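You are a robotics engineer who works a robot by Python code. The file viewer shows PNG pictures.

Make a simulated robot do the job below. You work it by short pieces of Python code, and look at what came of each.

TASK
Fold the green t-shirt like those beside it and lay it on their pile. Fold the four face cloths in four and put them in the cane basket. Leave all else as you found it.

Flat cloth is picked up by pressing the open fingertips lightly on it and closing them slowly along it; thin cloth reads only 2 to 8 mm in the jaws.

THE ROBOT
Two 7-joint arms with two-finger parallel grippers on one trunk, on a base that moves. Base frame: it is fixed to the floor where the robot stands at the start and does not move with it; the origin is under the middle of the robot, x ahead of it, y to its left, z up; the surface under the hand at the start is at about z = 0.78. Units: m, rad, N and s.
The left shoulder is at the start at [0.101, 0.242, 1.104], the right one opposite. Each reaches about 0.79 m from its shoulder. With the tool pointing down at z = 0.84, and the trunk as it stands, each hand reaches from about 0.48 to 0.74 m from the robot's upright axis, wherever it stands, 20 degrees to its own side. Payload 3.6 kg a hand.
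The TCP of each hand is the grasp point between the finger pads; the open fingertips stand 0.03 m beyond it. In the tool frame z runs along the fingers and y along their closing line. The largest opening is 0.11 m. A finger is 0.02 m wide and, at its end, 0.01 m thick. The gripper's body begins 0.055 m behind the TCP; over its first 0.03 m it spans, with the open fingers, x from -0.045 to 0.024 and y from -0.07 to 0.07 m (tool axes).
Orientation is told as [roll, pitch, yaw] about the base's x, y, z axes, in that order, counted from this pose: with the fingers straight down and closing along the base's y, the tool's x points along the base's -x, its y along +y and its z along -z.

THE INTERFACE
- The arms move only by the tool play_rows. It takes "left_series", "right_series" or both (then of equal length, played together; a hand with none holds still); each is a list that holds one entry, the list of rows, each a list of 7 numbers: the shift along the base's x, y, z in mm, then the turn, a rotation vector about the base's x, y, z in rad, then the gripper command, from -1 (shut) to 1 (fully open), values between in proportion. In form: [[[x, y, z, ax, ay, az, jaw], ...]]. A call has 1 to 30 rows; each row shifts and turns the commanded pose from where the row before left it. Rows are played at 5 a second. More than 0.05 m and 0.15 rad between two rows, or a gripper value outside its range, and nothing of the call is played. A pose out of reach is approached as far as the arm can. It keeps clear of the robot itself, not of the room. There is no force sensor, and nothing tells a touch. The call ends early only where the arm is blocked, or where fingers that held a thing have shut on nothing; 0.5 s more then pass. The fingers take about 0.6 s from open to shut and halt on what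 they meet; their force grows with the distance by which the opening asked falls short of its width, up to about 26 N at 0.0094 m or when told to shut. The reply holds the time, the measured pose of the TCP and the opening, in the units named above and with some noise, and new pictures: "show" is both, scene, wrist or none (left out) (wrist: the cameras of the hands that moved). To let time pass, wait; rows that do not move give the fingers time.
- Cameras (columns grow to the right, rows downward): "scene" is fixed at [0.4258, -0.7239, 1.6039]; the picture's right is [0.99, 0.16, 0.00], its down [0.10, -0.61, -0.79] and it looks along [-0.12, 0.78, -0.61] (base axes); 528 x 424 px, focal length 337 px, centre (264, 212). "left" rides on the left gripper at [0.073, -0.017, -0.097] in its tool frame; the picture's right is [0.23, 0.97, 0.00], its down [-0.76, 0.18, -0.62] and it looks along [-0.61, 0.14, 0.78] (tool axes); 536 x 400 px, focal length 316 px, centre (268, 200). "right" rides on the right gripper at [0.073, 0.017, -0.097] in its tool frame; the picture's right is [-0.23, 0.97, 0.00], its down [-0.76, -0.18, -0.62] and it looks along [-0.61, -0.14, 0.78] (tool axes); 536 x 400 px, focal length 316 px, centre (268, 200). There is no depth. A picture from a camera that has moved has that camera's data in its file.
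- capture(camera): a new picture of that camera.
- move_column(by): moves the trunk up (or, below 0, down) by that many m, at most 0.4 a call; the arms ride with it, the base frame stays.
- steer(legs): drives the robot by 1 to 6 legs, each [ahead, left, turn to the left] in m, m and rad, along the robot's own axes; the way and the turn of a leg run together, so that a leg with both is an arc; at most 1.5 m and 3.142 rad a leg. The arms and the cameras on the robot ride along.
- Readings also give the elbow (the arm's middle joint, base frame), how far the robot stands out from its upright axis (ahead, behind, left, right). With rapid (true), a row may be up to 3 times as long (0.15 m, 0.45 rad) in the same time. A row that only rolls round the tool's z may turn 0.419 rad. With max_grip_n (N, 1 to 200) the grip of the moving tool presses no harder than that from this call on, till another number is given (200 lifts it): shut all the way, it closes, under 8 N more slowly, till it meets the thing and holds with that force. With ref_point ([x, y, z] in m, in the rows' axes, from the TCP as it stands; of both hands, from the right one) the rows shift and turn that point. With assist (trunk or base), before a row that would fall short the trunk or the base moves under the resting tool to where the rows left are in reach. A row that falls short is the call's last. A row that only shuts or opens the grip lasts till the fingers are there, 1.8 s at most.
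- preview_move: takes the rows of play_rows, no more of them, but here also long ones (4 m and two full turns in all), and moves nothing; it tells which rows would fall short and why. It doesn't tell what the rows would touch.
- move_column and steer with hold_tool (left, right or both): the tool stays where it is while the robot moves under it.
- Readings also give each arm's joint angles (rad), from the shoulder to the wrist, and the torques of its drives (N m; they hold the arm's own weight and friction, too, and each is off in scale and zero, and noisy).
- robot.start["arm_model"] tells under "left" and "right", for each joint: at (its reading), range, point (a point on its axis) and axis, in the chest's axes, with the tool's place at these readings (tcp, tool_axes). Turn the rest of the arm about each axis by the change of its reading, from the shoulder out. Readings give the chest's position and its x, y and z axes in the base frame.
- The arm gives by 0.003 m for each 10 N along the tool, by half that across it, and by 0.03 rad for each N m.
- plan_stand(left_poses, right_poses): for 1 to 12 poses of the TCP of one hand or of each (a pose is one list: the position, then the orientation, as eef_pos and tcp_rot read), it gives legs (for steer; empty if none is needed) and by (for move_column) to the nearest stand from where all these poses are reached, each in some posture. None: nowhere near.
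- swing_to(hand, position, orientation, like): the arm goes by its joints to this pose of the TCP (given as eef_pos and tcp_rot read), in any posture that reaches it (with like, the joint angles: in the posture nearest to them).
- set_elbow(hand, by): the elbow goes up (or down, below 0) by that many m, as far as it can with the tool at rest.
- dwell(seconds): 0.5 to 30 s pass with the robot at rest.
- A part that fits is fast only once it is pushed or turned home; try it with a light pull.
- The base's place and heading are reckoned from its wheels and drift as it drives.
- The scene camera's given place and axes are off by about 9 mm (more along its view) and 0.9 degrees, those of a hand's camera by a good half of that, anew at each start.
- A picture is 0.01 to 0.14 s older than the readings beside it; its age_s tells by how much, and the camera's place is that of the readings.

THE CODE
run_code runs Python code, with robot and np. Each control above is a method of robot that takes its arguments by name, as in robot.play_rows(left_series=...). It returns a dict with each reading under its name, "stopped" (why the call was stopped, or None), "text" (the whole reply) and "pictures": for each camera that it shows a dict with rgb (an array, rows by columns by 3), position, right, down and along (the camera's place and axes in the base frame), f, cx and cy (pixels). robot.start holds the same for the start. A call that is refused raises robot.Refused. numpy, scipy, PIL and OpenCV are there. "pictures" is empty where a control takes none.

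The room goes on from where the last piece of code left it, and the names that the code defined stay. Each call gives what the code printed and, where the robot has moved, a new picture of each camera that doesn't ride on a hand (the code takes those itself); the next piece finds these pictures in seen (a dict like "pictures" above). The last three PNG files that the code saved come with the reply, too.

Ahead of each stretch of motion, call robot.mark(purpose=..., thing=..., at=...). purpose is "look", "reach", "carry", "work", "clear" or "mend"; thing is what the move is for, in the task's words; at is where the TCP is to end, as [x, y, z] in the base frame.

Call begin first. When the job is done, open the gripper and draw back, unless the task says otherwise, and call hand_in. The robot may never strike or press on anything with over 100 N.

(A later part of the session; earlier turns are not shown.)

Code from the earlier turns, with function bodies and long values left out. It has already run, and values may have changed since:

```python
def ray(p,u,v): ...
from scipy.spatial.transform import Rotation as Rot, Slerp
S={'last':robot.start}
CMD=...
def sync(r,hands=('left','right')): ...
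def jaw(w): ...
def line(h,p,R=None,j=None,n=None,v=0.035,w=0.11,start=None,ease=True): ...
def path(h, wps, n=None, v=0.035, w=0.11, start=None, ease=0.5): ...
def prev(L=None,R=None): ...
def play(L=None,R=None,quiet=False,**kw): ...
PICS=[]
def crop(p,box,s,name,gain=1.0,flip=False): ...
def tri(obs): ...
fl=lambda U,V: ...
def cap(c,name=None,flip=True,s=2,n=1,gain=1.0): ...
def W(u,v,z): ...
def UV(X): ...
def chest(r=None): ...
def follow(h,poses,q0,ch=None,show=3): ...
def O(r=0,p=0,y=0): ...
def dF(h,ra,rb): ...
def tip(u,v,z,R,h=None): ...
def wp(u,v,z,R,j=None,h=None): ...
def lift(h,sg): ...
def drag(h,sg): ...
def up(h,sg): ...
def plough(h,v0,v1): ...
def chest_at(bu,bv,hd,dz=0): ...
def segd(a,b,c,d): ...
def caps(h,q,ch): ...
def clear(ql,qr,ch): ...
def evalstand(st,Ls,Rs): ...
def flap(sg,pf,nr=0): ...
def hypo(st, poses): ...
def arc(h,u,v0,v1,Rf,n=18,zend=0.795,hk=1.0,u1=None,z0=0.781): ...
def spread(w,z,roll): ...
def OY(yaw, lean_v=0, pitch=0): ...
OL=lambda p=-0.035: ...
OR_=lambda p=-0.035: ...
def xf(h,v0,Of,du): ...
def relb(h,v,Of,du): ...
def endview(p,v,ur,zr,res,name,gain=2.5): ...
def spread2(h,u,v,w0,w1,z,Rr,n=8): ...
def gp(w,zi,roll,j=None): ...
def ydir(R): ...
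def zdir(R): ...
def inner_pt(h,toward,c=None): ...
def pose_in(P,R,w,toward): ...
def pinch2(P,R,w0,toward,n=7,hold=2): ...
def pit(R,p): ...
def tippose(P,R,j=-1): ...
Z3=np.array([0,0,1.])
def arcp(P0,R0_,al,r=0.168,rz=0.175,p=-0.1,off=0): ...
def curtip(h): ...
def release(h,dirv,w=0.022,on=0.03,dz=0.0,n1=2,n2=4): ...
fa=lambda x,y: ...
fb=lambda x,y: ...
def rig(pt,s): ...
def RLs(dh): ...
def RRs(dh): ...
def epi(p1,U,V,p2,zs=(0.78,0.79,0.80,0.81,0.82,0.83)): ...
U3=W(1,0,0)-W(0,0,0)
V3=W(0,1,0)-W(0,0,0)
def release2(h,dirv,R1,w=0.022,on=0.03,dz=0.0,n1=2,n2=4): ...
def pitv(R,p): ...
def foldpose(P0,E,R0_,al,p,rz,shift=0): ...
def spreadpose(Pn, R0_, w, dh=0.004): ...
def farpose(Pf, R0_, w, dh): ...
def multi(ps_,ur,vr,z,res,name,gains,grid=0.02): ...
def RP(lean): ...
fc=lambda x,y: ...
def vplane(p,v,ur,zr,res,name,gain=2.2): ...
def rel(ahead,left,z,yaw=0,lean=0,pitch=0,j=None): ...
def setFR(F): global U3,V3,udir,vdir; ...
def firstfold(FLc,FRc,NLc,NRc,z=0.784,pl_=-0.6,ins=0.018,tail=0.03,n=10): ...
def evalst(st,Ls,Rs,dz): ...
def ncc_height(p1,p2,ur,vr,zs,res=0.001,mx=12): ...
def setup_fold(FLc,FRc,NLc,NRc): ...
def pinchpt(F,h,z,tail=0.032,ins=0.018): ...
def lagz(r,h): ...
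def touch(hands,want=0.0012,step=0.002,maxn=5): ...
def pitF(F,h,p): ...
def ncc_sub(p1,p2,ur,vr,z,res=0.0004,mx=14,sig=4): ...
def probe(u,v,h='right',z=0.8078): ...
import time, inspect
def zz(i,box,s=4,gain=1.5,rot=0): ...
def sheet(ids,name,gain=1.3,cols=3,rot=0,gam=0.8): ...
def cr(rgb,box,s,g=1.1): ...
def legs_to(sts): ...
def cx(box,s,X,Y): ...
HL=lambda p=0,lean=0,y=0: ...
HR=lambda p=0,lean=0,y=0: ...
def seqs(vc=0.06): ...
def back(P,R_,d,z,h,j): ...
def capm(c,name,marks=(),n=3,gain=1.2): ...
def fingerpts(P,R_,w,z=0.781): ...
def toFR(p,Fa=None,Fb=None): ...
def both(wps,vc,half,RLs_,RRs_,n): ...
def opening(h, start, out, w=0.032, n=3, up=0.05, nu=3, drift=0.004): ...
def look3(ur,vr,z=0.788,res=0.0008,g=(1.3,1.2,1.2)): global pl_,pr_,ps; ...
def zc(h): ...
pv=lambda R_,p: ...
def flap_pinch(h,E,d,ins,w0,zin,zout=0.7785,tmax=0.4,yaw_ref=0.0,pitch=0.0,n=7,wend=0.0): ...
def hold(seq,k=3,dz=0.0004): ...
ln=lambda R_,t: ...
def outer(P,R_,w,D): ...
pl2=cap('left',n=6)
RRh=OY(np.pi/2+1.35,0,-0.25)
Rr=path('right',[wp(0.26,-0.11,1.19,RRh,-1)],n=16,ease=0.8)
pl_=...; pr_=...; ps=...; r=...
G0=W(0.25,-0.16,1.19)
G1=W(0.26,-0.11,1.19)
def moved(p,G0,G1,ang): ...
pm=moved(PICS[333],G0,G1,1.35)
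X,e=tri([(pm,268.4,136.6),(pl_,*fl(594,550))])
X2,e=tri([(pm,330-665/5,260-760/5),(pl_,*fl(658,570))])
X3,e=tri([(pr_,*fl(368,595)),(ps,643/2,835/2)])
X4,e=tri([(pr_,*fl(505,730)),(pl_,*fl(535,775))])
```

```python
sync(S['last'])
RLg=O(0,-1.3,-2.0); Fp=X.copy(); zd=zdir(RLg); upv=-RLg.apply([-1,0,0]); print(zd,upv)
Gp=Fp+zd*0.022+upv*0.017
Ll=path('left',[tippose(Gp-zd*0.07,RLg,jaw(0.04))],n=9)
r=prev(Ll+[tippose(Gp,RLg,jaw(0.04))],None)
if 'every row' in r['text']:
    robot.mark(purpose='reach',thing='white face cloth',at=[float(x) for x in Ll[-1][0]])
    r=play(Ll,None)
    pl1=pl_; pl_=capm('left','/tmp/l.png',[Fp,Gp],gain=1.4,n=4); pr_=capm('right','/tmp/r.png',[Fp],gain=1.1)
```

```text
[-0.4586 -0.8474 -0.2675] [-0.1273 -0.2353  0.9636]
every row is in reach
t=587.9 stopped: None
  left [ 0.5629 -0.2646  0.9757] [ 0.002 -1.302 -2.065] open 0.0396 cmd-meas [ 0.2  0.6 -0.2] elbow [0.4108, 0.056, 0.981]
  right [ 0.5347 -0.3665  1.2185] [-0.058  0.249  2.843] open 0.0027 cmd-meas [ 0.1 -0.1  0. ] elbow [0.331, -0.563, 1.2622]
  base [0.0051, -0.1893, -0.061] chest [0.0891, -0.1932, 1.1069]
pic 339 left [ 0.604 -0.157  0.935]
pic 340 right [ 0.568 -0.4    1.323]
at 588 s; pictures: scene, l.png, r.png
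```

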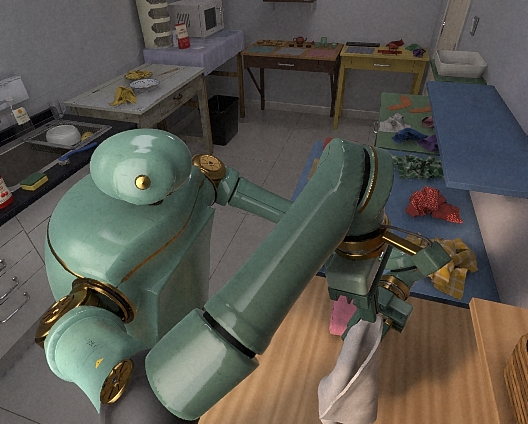

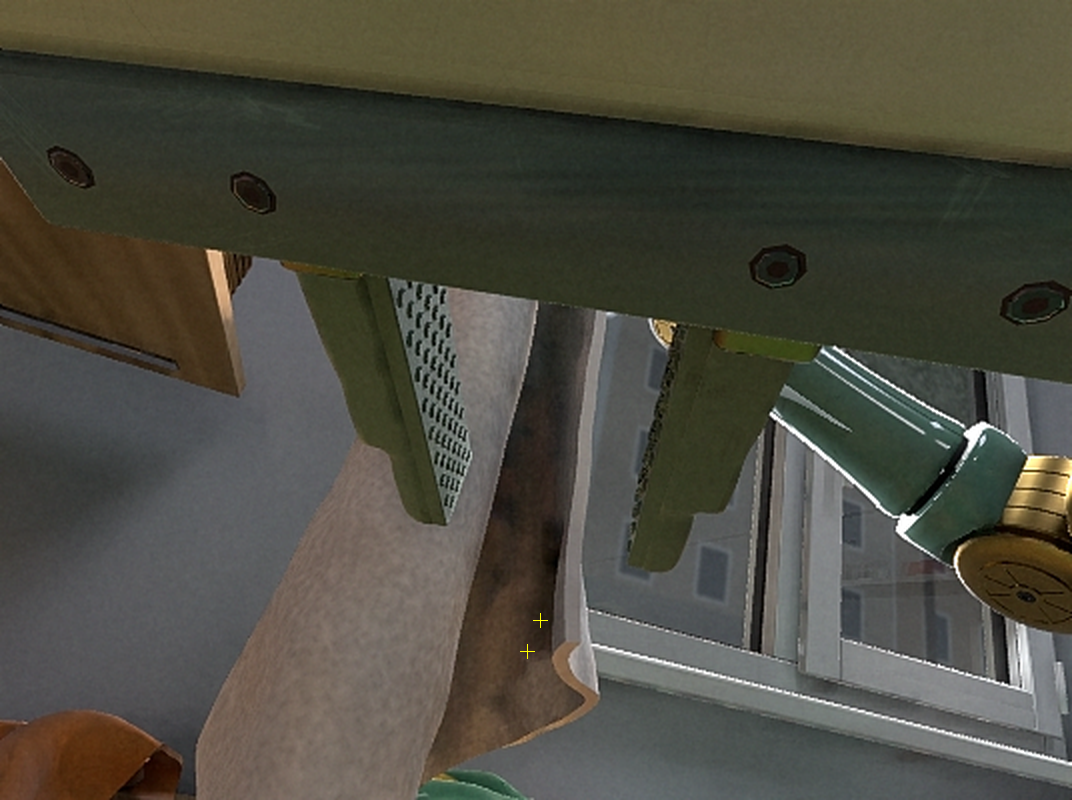

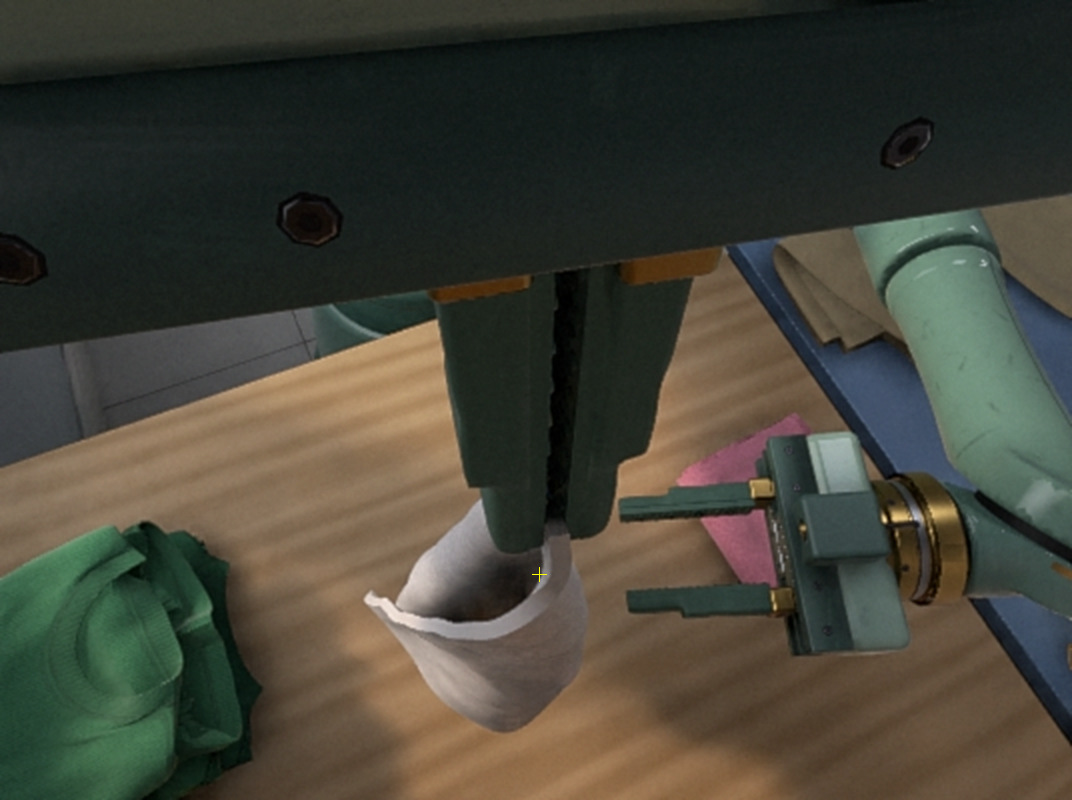

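```python
X,e=tri([(pl1,*fl(597,550)),(pl_,*fl(573,643))]); print('F',UV(X),e, (X-Fp)@zd,(X-Fp)@upv,(X-Fp)@ydir(RLg))
sync(S['last'])
Fp=X; Gp=Fp+zd*0.022+upv*0.017-ydir(RLg)*0.002
Ll=line('left',tippose(Gp,RLg)[0],RLg,jaw(0.03),n=6)
r=play(Ll,None,quiet=True)
pl_=capm('left','/tmp/l.png',[Fp,Gp],gain=1.5,n=2)
```

```text
F [ 0.2423 -0.0463  0.942 ] [array([0.1, 0.2]), array([-0.1, -0.5])] -0.0213059602528346 -0.0020650481650412644 -0.012104685192027271
pic 341 left [ 0.571 -0.191  0.919]
at 590 s; pictures: scene, l.png
```

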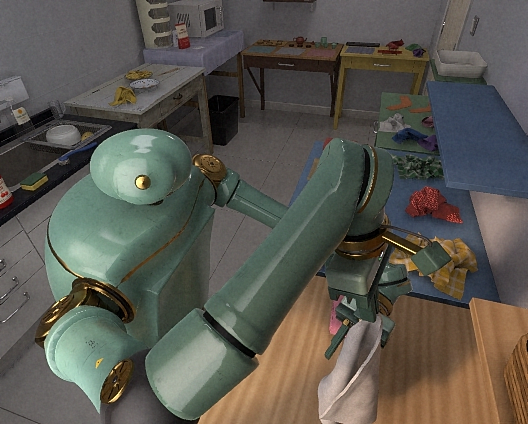

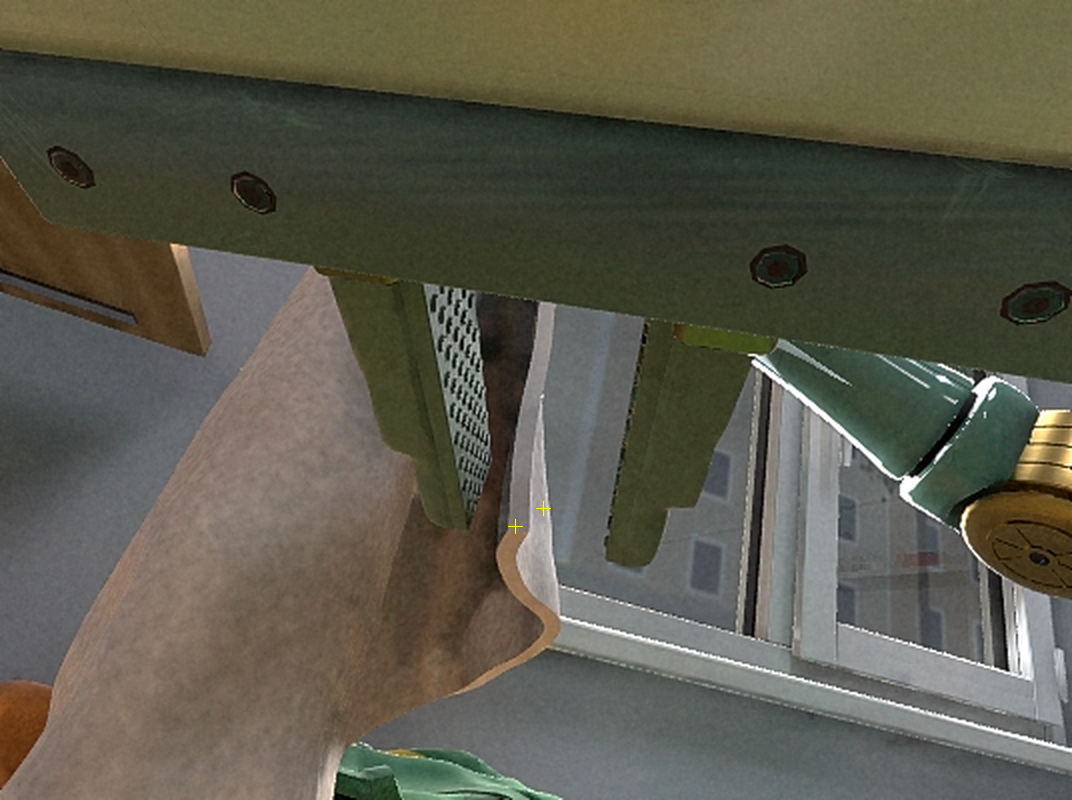

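```python
p,R_,j=Ll[-1]; y=ydir(RLg)
Lc=hold([(p+y*0.001*i,R_,jaw(0.03*(1-i/3))) for i in (1,2,3)],4,0.0003)
robot.mark(purpose='reach',thing='white face cloth',at=[float(x) for x in p])
r=play(Lc,None,max_grip_n=12)
def spread_path(TL,RL_,TR,RR_,n,dmax):
    A0,B0=curtip('left'),curtip('right'); c0=(A0+B0)/2; c1=(TL+TR)/2; d0=A0-B0; d1=TL-TR
    sl=Slerp([0,1],Rot.concatenate([CMD['left']['R'],RL_])); sr=Slerp([0,1],Rot.concatenate([CMD['right']['R'],RR_]))
    L=[];R=[]; l0=np.linalg.norm(d0); l1=np.linalg.norm(d1)
    for i in range(1,n+1):
        s=i/n; s=0.5*s+0.5*(3*s*s-2*s**3); d=d0/l0*(1-s)+d1/l1*s; d/=np.linalg.norm(d); l=l0+(l1-l0)*s-dmax*np.sin(np.pi*s); c=c0+(c1-c0)*s
        L.append(tippose(c+d*l/2,sl(s))); R.append(tippose(c-d*l/2,sr(s)))
    return L,R
sync(S['last'])
Ll,Rr=spread_path(W(0.2,0.03,1.08),HL(-0.25),W(0.2,-0.205,1.08),HR(-0.25),16,0.015)
rp=prev(Ll,Rr)
ch=chest(); a_=follow('left',Ll,S['last']['left_joint angles'],ch,show=0); b_=follow('right',Rr,S['last']['right_joint angles'],ch,show=0)
print(np.round([clear(x[0],y[0],ch)[0] for x,y in zip(a_,b_)],2), np.round([UV(y[2]) for y in b_][::3],2))
```

```text
t=591.9 stopped: None
  left [ 0.5313 -0.2992  0.9616] [ 0.001 -1.3   -2.075] open 0.0031 cmd-meas [-0.  -0.2  0.1] elbow [0.402, 0.0461, 0.9611]
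  right [ 0.5346 -0.3665  1.2185] [-0.058  0.249  2.843] open 0.0027 cmd-meas [0.1 0.  0. ] elbow [0.331, -0.563, 1.2622]
  base [0.0051, -0.1893, -0.061] chest [0.089, -0.1933, 1.1069]
every row is in reach
[0.18 0.17 0.17 0.17 0.16 0.16 0.17 0.17 0.16 0.15 0.15 0.15 0.14 0.13 0.12 0.11] [[ 0.05 -0.33  1.27]
 [ 0.04 -0.35  1.28]
 [ 0.02 -0.38  1.26]
 [ 0.01 -0.41  1.24]
 [-0.   -0.43  1.22]
 [-0.   -0.44  1.21]]
at 592 s; pictures: scene
```

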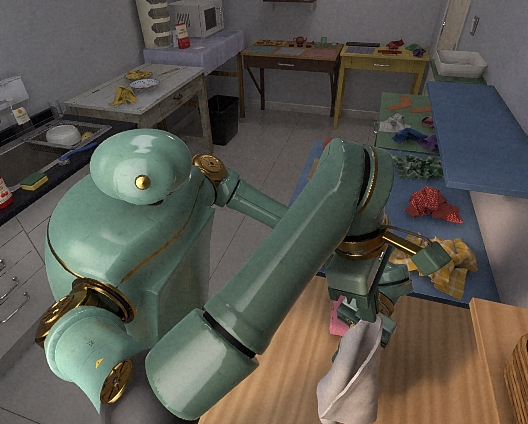

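```python
robot.mark(purpose='work',thing='white face cloth',at=[float(x) for x in Rr[-1][0]])
r=play(Ll,Rr)
pl_=capm('left','/tmp/l.png',gain=1.2,n=2); pr_=capm('right','/tmp/r.png',gain=1.1,n=2)
```

```text
t=596.1 stopped: None
  left [ 0.4843 -0.223   1.1086] [ 0.255  0.    -1.635] open 0.0031 cmd-meas [0.1 0.7 0.5] elbow [0.4018, 0.064, 1.243]
  right [ 0.4691 -0.457   1.1091] [-0.245  0.     1.51 ] open 0.0027 cmd-meas [-0.4  0.2 -0. ] elbow [0.2489, -0.6759, 1.2279]
  base [0.0051, -0.1893, -0.061] chest [0.089, -0.1936, 1.1066]
pic 342 left [ 0.45  -0.15   1.201]
pic 343 right [ 0.426 -0.52   1.195]
at 597 s; pictures: scene, l.png, r.png
```

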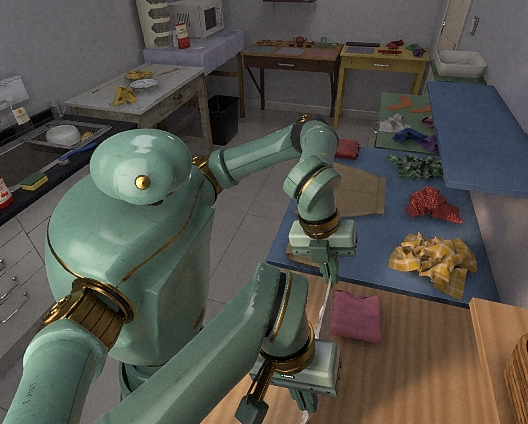

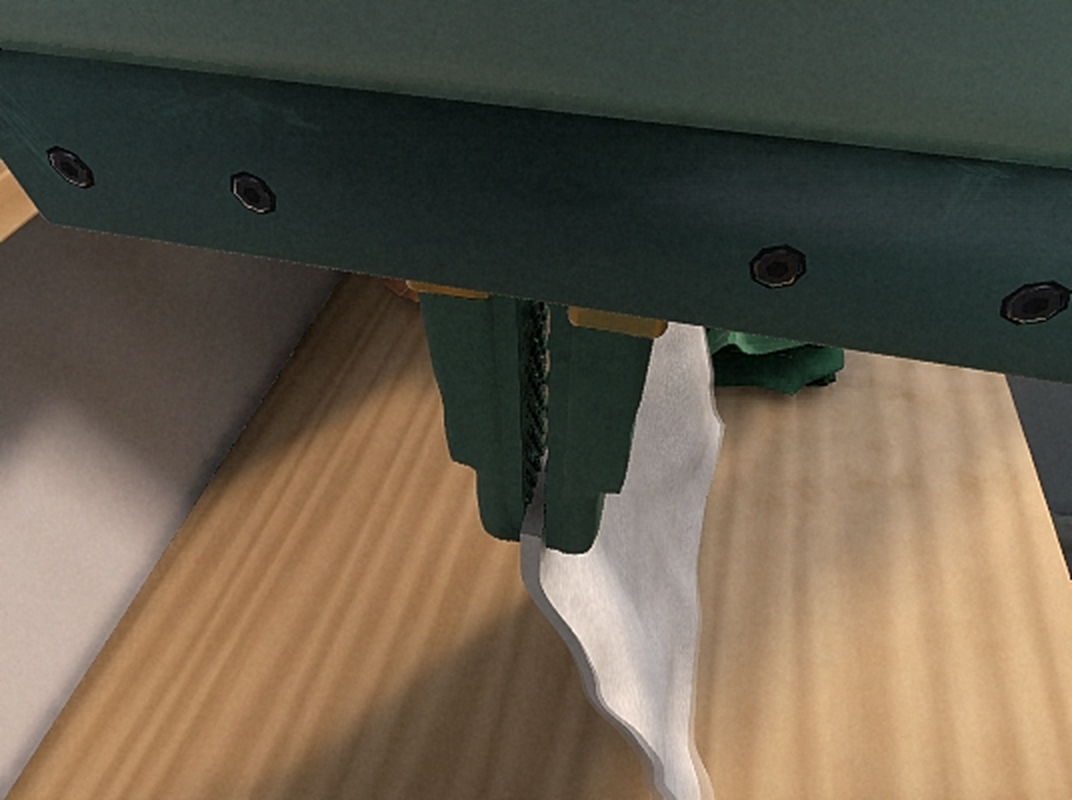

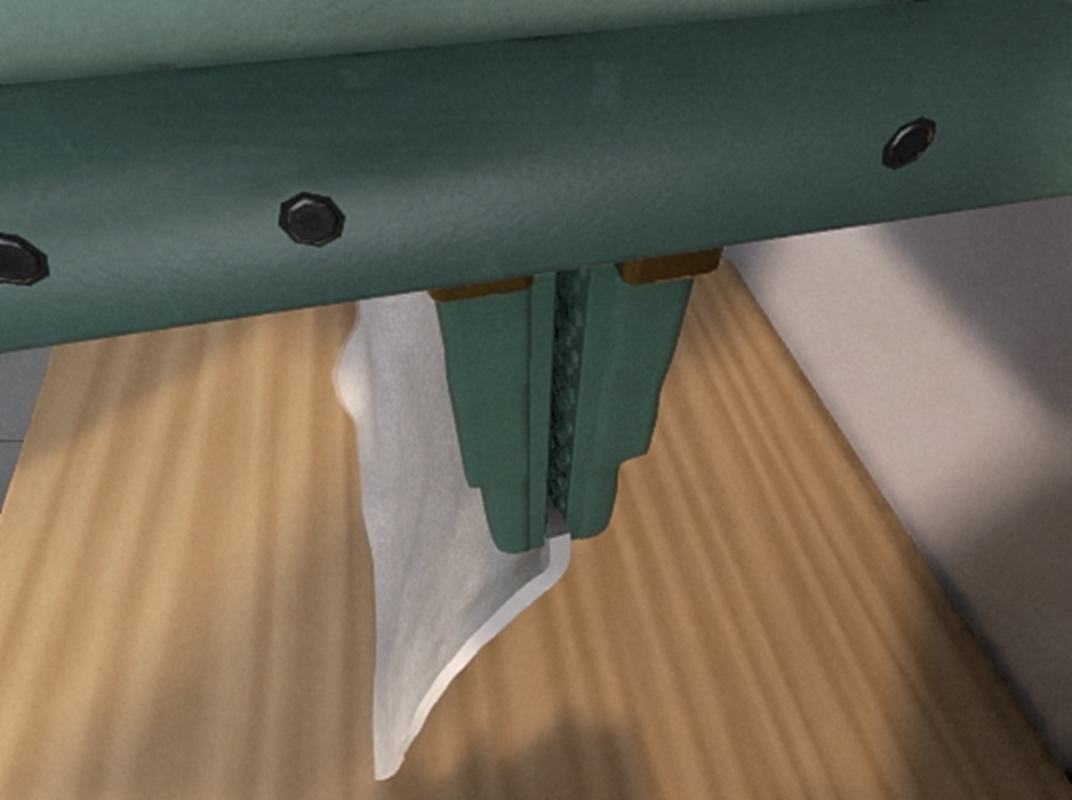

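```python
sync(S['last'])
def lay_fold(vc,half,u0=0.20,L=0.255):
    wps=[(u0-0.02,0.7785+L+0.02,-0.25),(u0+0.015,0.7785+L-0.012,-0.2),(u0+0.10,0.7785+L-0.10,-0.15),(u0+0.175,0.7785+L-0.175,-0.2)]
    back=[(u0+0.13,0.858,-0.2),(u0+0.075,0.848,-0.25),(u0+0.04,0.825,-0.3)]
    out=[]
    for h,H,sg in (('left',HL,1),('right',HR,-1)):
        s=path(h,[wp(u,vc+sg*half,z,H(p),-1) for u,z,p in wps],n=15,ease=0.4)
        s+=path(h,[wp(u,vc+sg*half,z,H(p),-1) for u,z,p in back],n=8,ease=0.4,start=s[-1])
        out.append(s)
    return out
Ll,Rr=lay_fold(-0.085,0.1215)
r=prev(Ll,Rr)
if 'every row' in r['text']:
    robot.mark(purpose='work',thing='white face cloth',at=[float(x) for x in Rr[-1][0]])
    r=play(Ll,Rr)
    look3((0.12,0.42),(-0.28,0.12),z=0.782,g=(1.2,1.1,1.1))
```

```text
every row is in reach
t=603.4 stopped: None
  left [ 0.5228 -0.2178  0.8535] [ 0.298 -0.002 -1.642] open 0.003 cmd-meas [ 0.5 -0.6  0.2] elbow [0.433, 0.0729, 1.0599]
  right [ 0.5069 -0.4605  0.8532] [-0.306  0.     1.504] open 0.0027 cmd-meas [ 0.2 -0.4  0.5] elbow [0.2829, -0.6851, 1.097]
  base [0.0051, -0.1893, -0.061] chest [0.089, -0.1933, 1.1055]
pic 344 left [ 0.485 -0.145  0.944]
pic 345 right [ 0.459 -0.523  0.937]
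pic 346 scene [ 0.426 -0.719  1.598]
at 603 s; pictures: scene, l.png, r.png, z1.png
```

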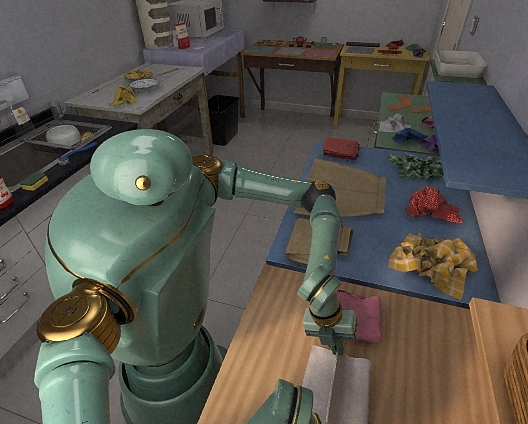

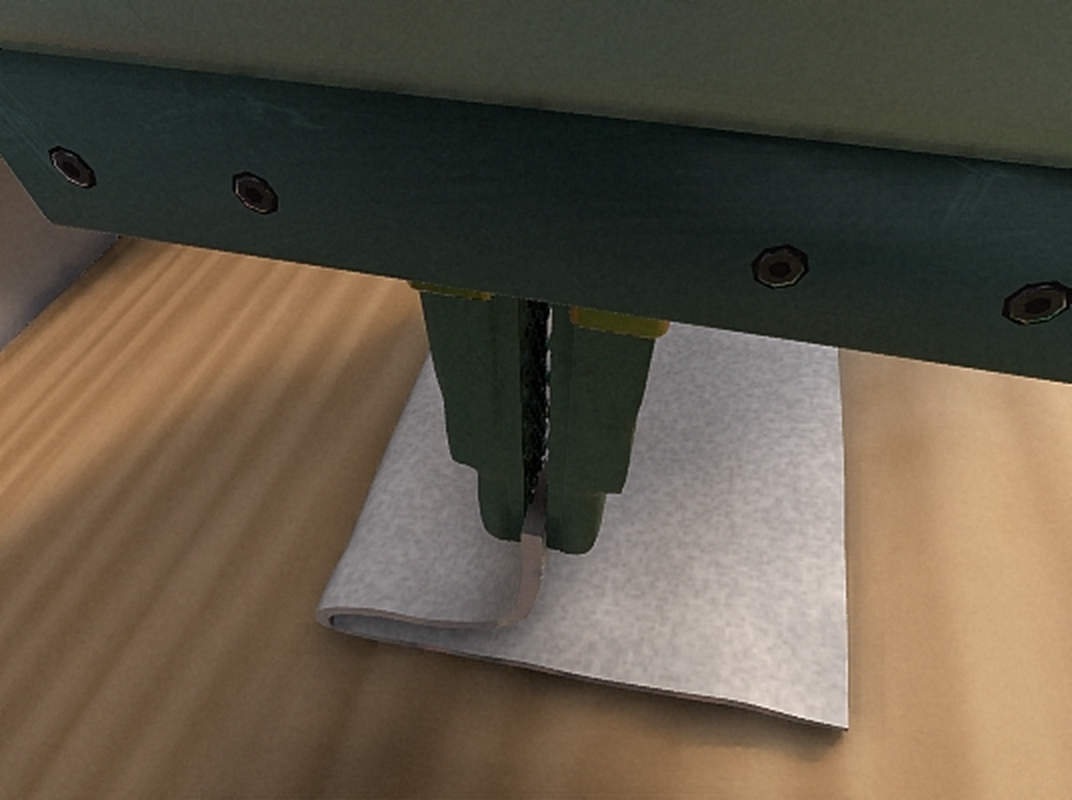

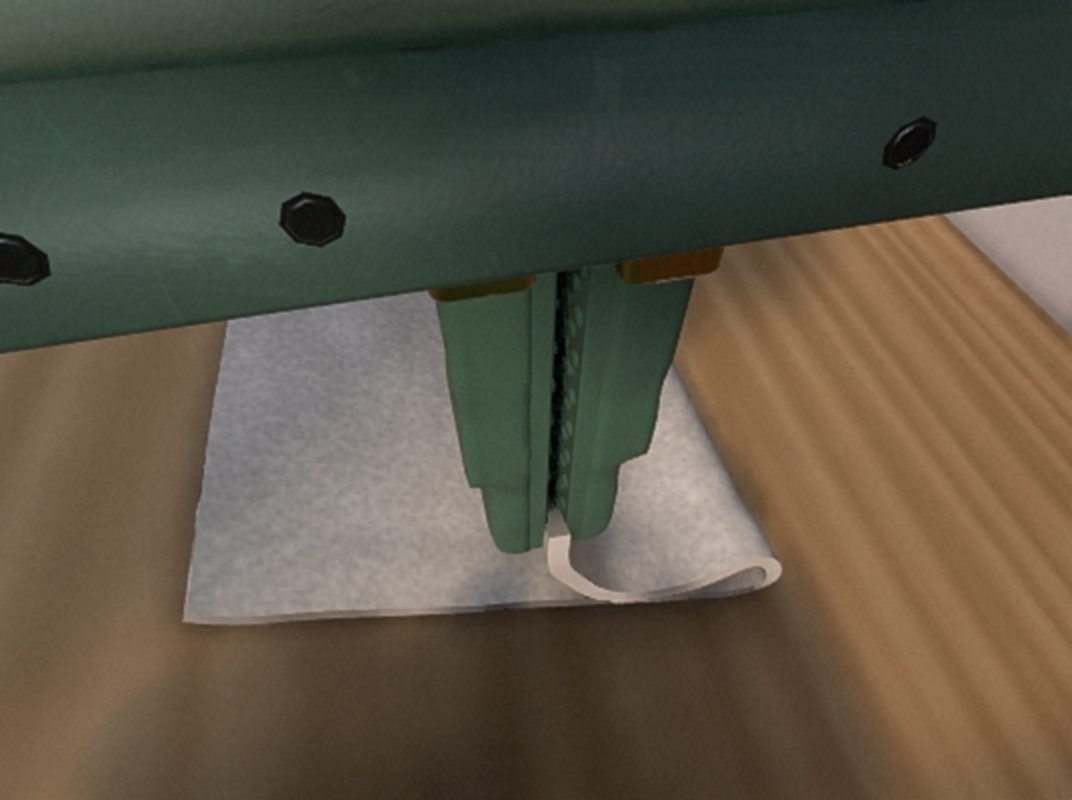

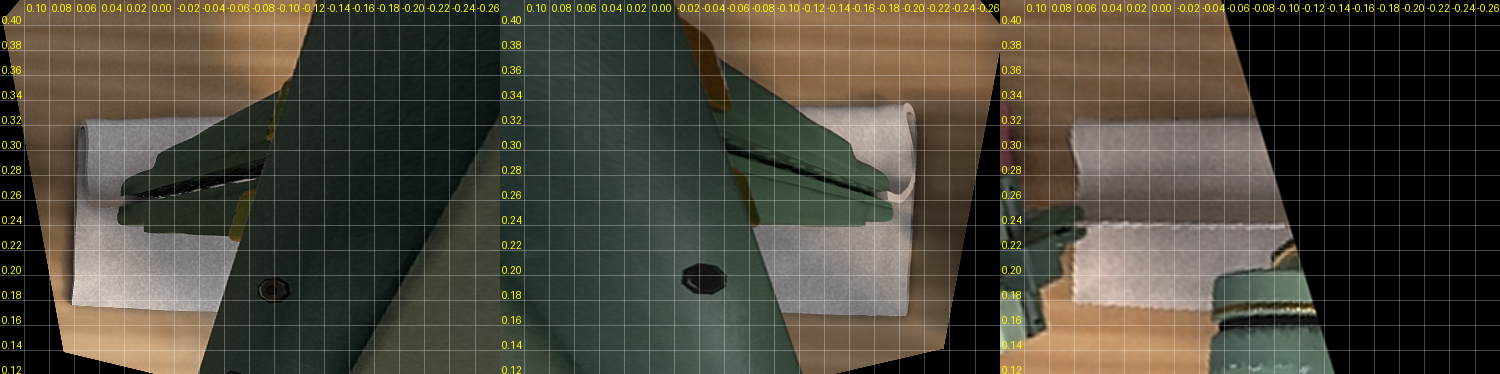

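```python
sync(S['last'])
Ll=path('left',[wp(0.225,0.046,0.835,HL(-0.3),-1),wp(0.203,0.05,0.815,HL(-0.4),-1,'left')],n=5)
Rr=path('right',[wp(0.215,-0.197,0.835,HR(-0.3),-1),wp(0.188,-0.194,0.815,HR(-0.4),-1,'right')],n=5)
r=prev(Ll,Rr)
if 'every row' in r['text']:
    r=play(Ll,Rr)
    look3((0.12,0.42),(-0.28,0.12),z=0.782,g=(1.2,1.1,1.1))
```

```text
every row is in reach
t=604.9 stopped: None
  left [ 0.4849 -0.2026  0.8423] [ 0.398  0.    -1.637] open 0.003 cmd-meas [-0.4  0.3 -0.1] elbow [0.431, 0.0881, 1.0578]
  right [ 0.4531 -0.4447  0.8453] [-0.398  0.     1.506] open 0.0027 cmd-meas [ 0.1 -0.1 -0.4] elbow [0.265, -0.6972, 1.0871]
  base [0.0051, -0.1893, -0.061] chest [0.089, -0.1934, 1.1055]
pic 347 left [ 0.438 -0.129  0.929]
pic 348 right [ 0.397 -0.507  0.924]
pic 349 scene [ 0.426 -0.719  1.598]
at 605 s; pictures: scene, l.png, r.png, z1.png
```

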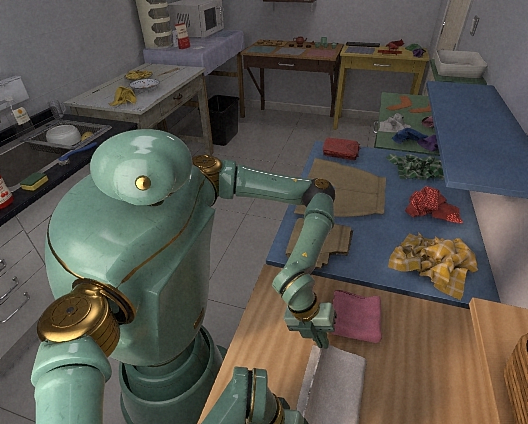

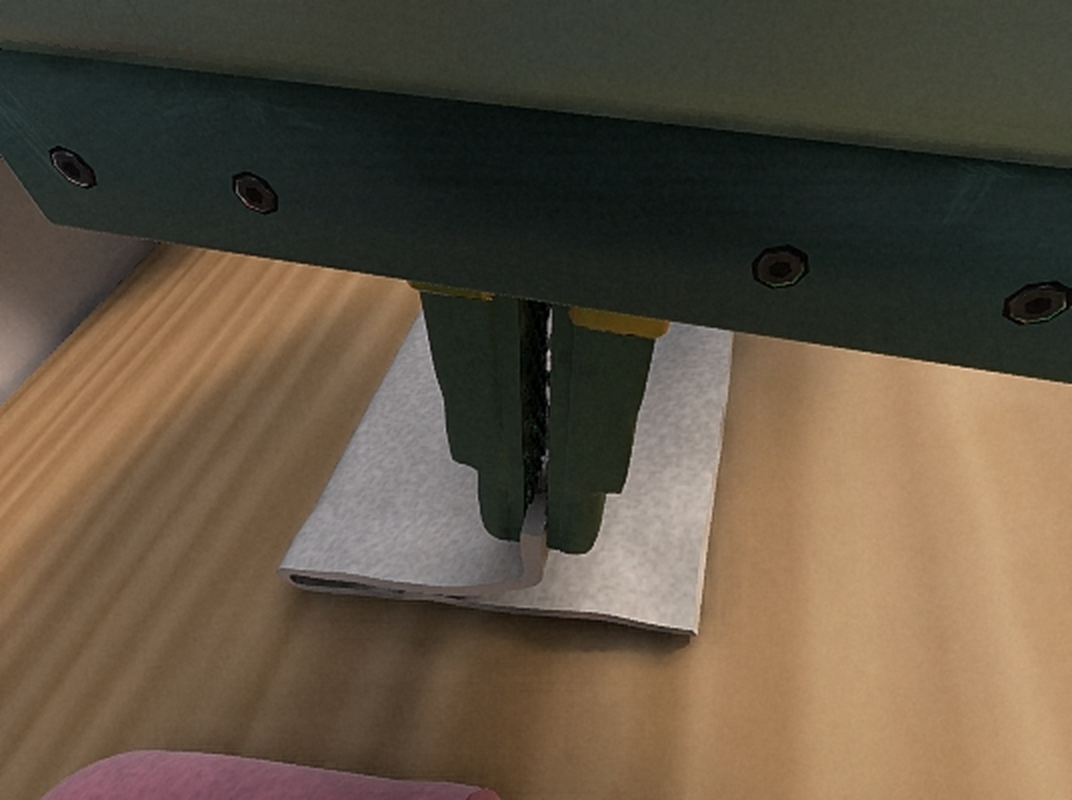

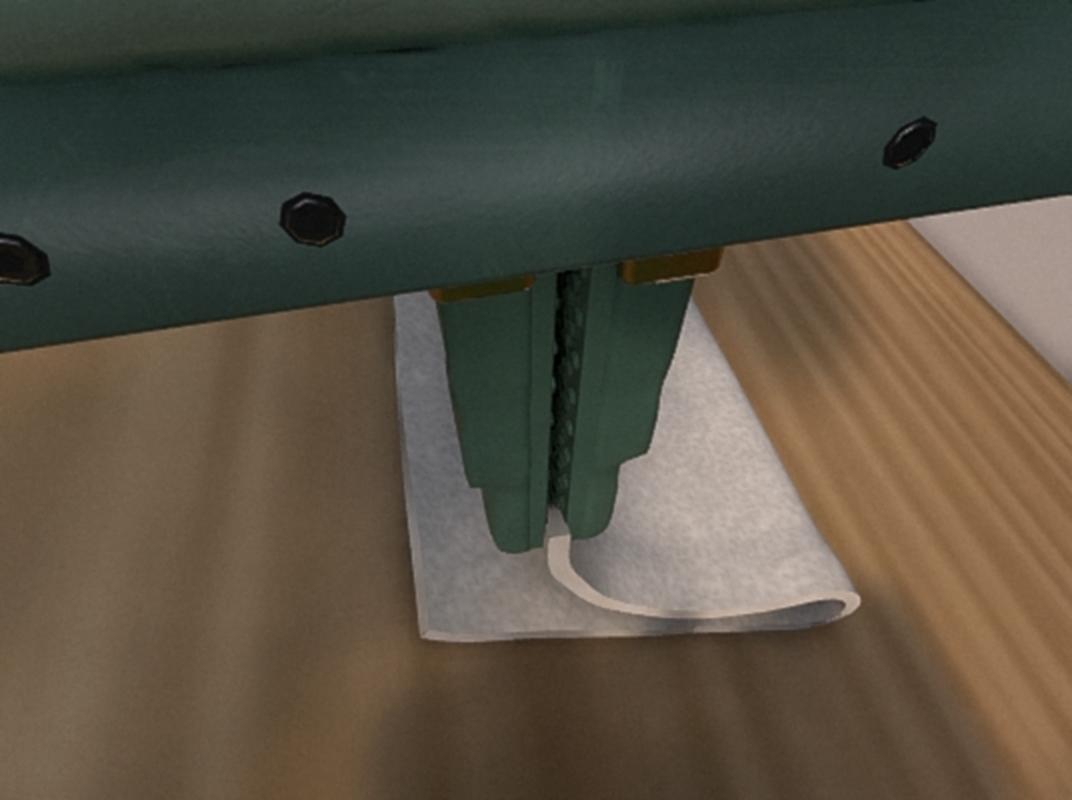

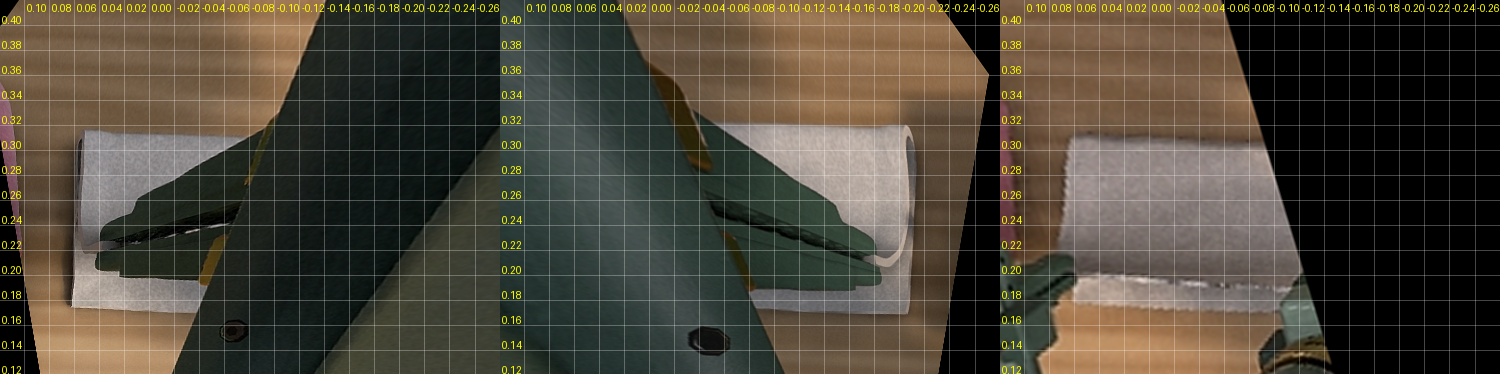

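```python
sync(S['last'])
def set_and_release(h,uf,vf,H,p=-0.5,z=0.792):
    R_=H(p); s=path(h,[wp(uf,vf,z,R_,-1,h)],n=3)
    P=s[-1][0]+0.03*zdir(R_)
    s+=[tippose(P-U3*0.003+Z3*0.003,R_,jaw(0.014)),tippose(P-U3*0.009+Z3*0.008,R_,jaw(0.024)),tippose(P-U3*0.016+Z3*0.02,R_,jaw(0.03))]
    s+=path(h,[wp(uf+0.01,vf,0.87,H(-0.25),jaw(0.044))],n=4,start=s[-1])
    return s
Ll=set_and_release('left',0.188,0.051,HL); Rr=set_and_release('right',0.177,-0.194,HR)
r=prev(Ll,Rr)
if 'every row' in r['text']:
    robot.mark(purpose='work',thing='white face cloth',at=[float(x) for x in Rr[2][0]])
    r=play(Ll[:3],Rr[:3],quiet=True)
    robot.mark(purpose='clear',thing='white face cloth',at=[float(x) for x in Rr[-1][0]])
    r=play(Ll[3:],Rr[3:])
    look3((0.12,0.42),(-0.28,0.12),z=0.786,g=(1.2,1.1,1.1))
```

```text
every row is in reach
t=607.9 stopped: None
  left [ 0.4839 -0.2016  0.8997] [ 0.253  0.003 -1.632] open 0.0444 cmd-meas [-0.1  0.3 -0.6] elbow [0.4329, 0.0898, 1.0988]
  right [ 0.4561 -0.4454  0.8993] [-0.249 -0.003  1.501] open 0.0441 cmd-meas [ 0.4  0.4 -0.2] elbow [0.2701, -0.6939, 1.1223]
  base [0.0051, -0.1893, -0.061] chest [0.0889, -0.1934, 1.1055]
pic 350 left [ 0.45  -0.129  0.992]
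pic 351 right [ 0.412 -0.509  0.985]
pic 352 scene [ 0.426 -0.719  1.598]
at 608 s; pictures: scene, l.png, r.png, z1.png
```

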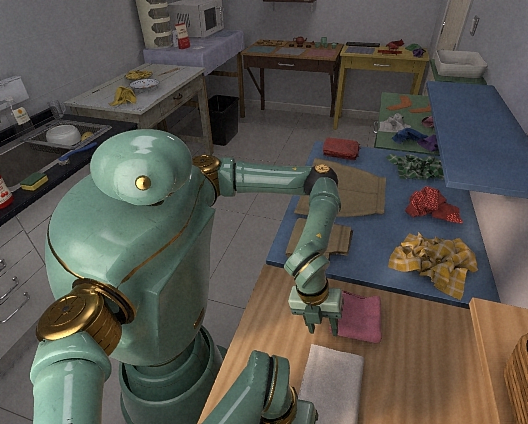

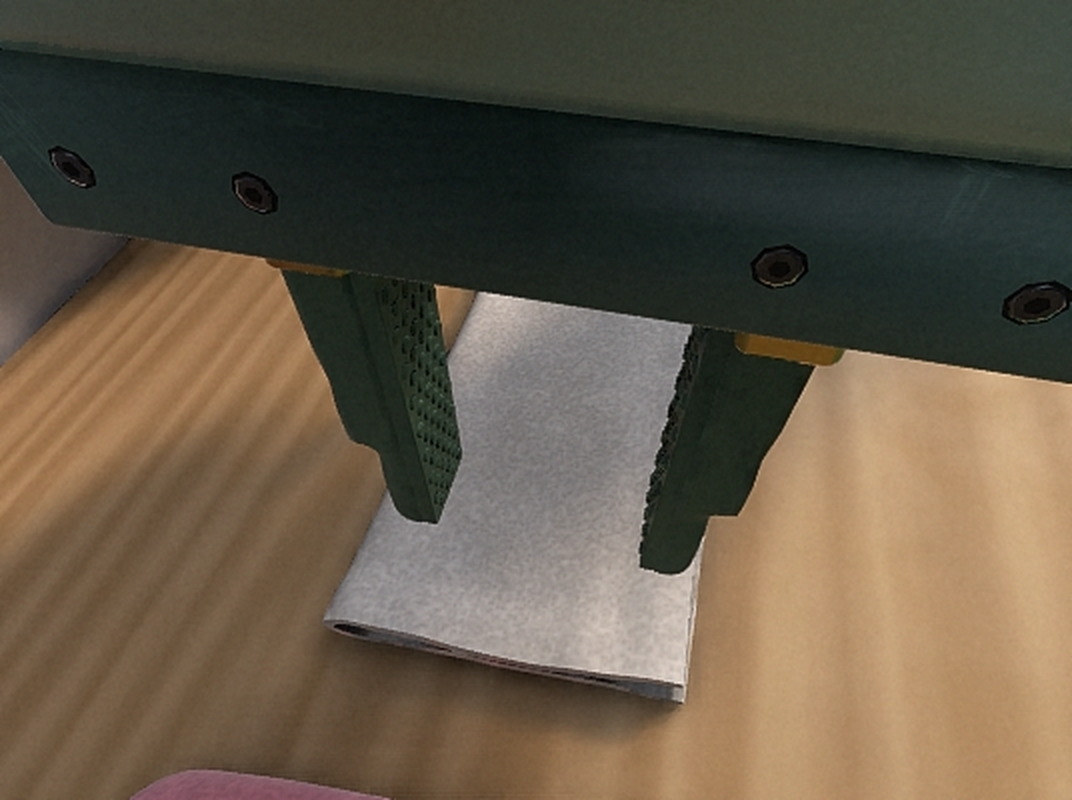

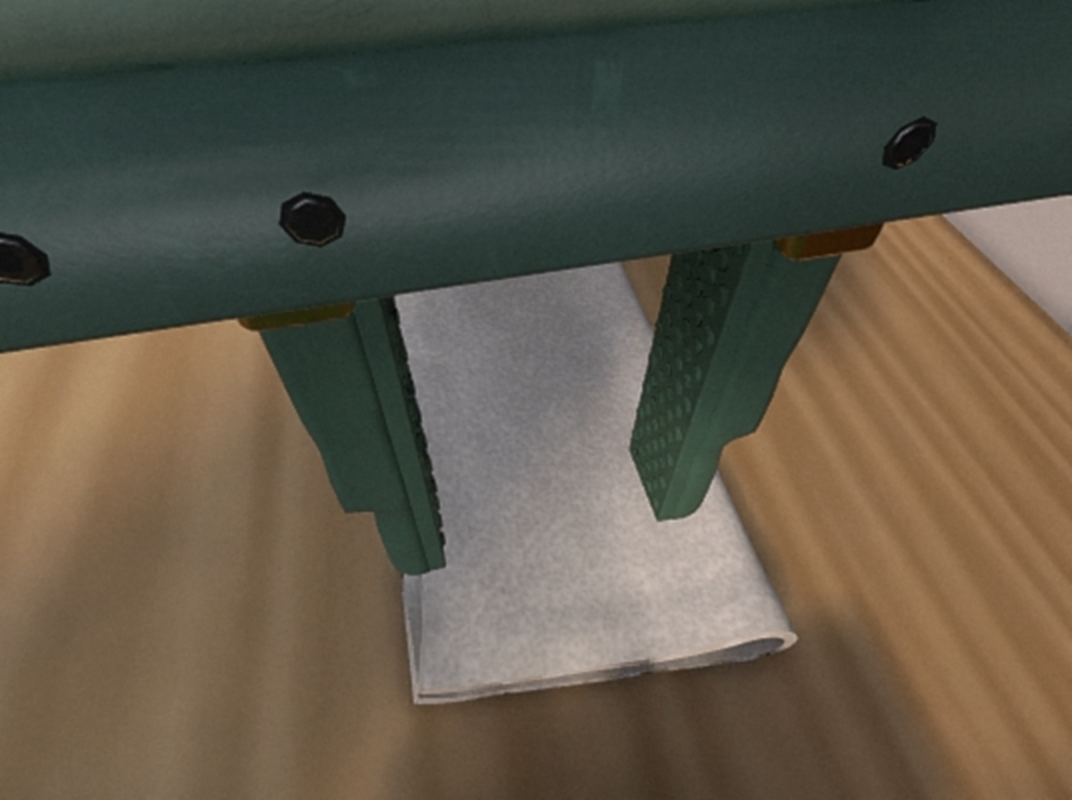

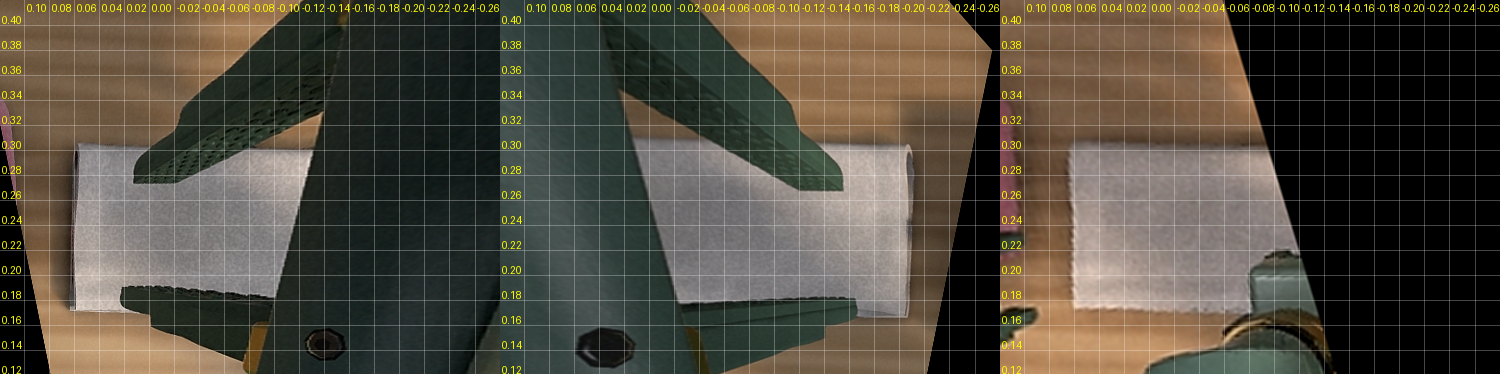

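```python
sync(S['last'])
dax=np.array([0.02,1.0])
fp,Rf0=flap_pinch('right',(0.234,-0.207),dax,0.028,0.04,0.7835,zout=0.7783,tmax=0.3)
Rr=path('right',[(fp[0][0]+Z3*0.03,fp[0][1],fp[0][2])],n=14,ease=0.3)
Rr+=line('right',*fp[0],n=3,start=Rr[-1])
Ll=path('left',[wp(0.19,0.29,0.9,O(0,-0.3,-0.8),jaw(0.06))],n=14,ease=0.4)
r=prev(Ll,Rr+fp)
if 'every row' in r['text']:
    robot.mark(purpose='reach',thing='white face cloth',at=[float(x) for x in Rr[-1][0]])
    r=play(Ll,Rr,max_grip_n=10)
    pl_=capm('left','/tmp/l.png',gain=1.3); pr_=capm('right','/tmp/r.png',gain=1.2)
```

```text
every row is in reach
t=611.8 stopped: None
  left [0.4936 0.045  0.9282] [ 0.002 -0.3   -0.874] open 0.0586 cmd-meas [-0.2 -1.   0.5] elbow [0.2809, 0.3171, 1.095]
  right [ 0.5103 -0.4569  0.8146] [ 0.131  0.005 -0.082] open 0.0413 cmd-meas [-0.  -0.4 -1.7] elbow [0.306, -0.666, 1.0959]
  base [0.0051, -0.1893, -0.061] chest [0.0886, -0.193, 1.1055]
pic 353 left [0.421 0.11  1.002]
pic 354 right [ 0.445 -0.447  0.909]
at 612 s; pictures: scene, l.png, r.png
```

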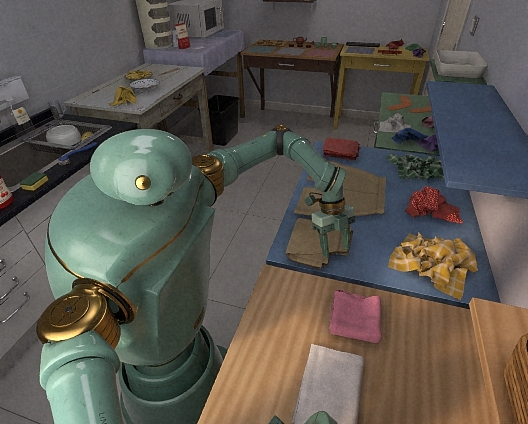

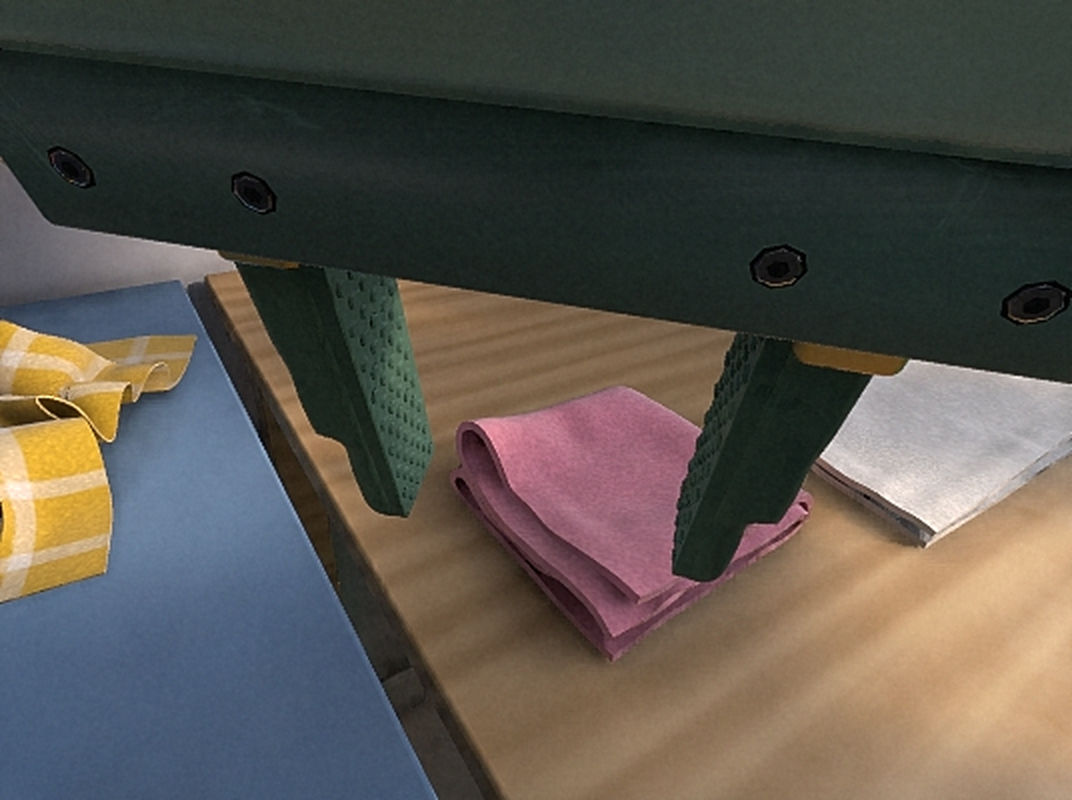

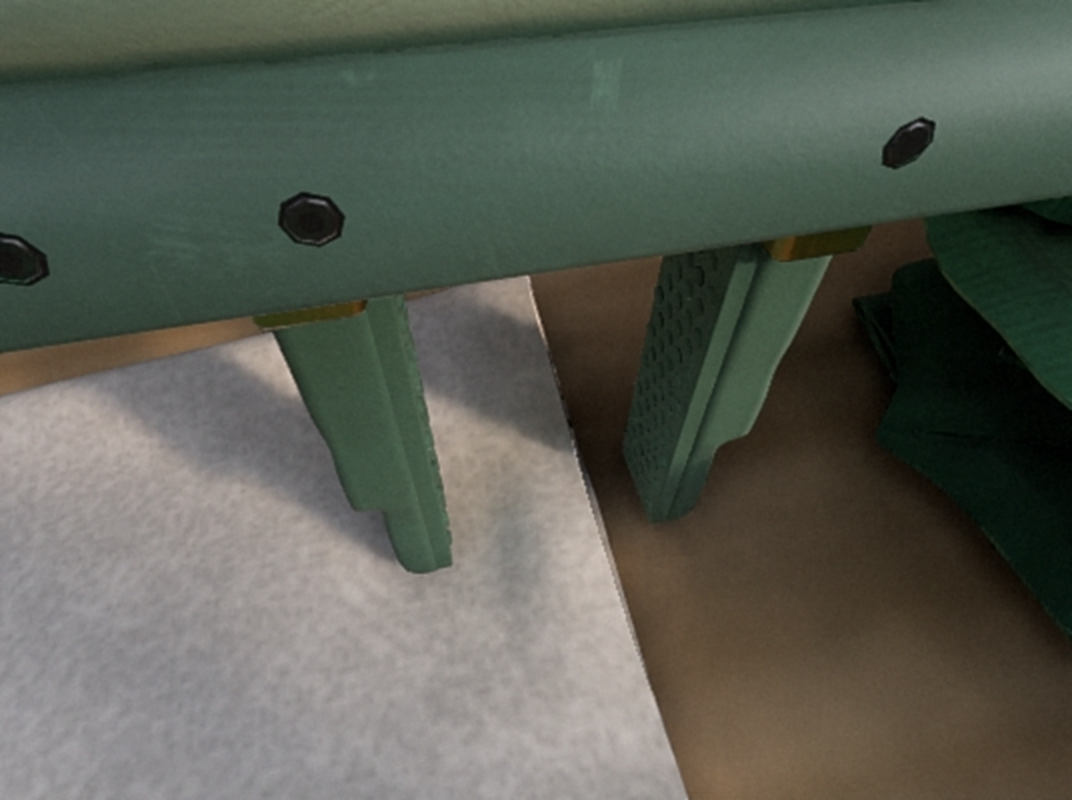

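```python
robot.mark(purpose='work',thing='white face cloth',at=[float(x) for x in fp[-1][0]])
seq=hold(fp[1:],3,0.0006)
r=play(None,seq,quiet=True); print(r['right_opening'])
if r['right_opening']>0.003:
    u0,v0,_=UV(curtip('right'))
    Rr=path('right',[wp(u0,v0+0.008,0.812,CMD['right']['R'],-1),wp(u0+0.001,v0+0.026,0.838,ln(Rf0,0.15),-1)],n=4,ease=0.3)
    r=play(None,Rr)
pr_=capm('right','/tmp/r.png',gain=1.2,n=3); pl_=capm('left','/tmp/l.png',gain=1.3)
```

```text
0.0086
t=615.5 stopped: None
  left [0.4938 0.0445 0.9284] [ 0.002 -0.298 -0.874] open 0.0586 cmd-meas [-0.4 -0.5  0.3] elbow [0.2812, 0.3171, 1.0961]
  right [ 0.5148 -0.4118  0.8672] [ 0.152  0.007 -0.089] open 0.0072 cmd-meas [-0.  -0.5  0.5] elbow [0.323, -0.647, 1.125]
  base [0.0051, -0.1893, -0.061] chest [0.0885, -0.1935, 1.1067]
pic 355 right [ 0.45  -0.403  0.962]
pic 356 left [0.421 0.109 1.002]
at 616 s; pictures: scene, r.png, l.png
```

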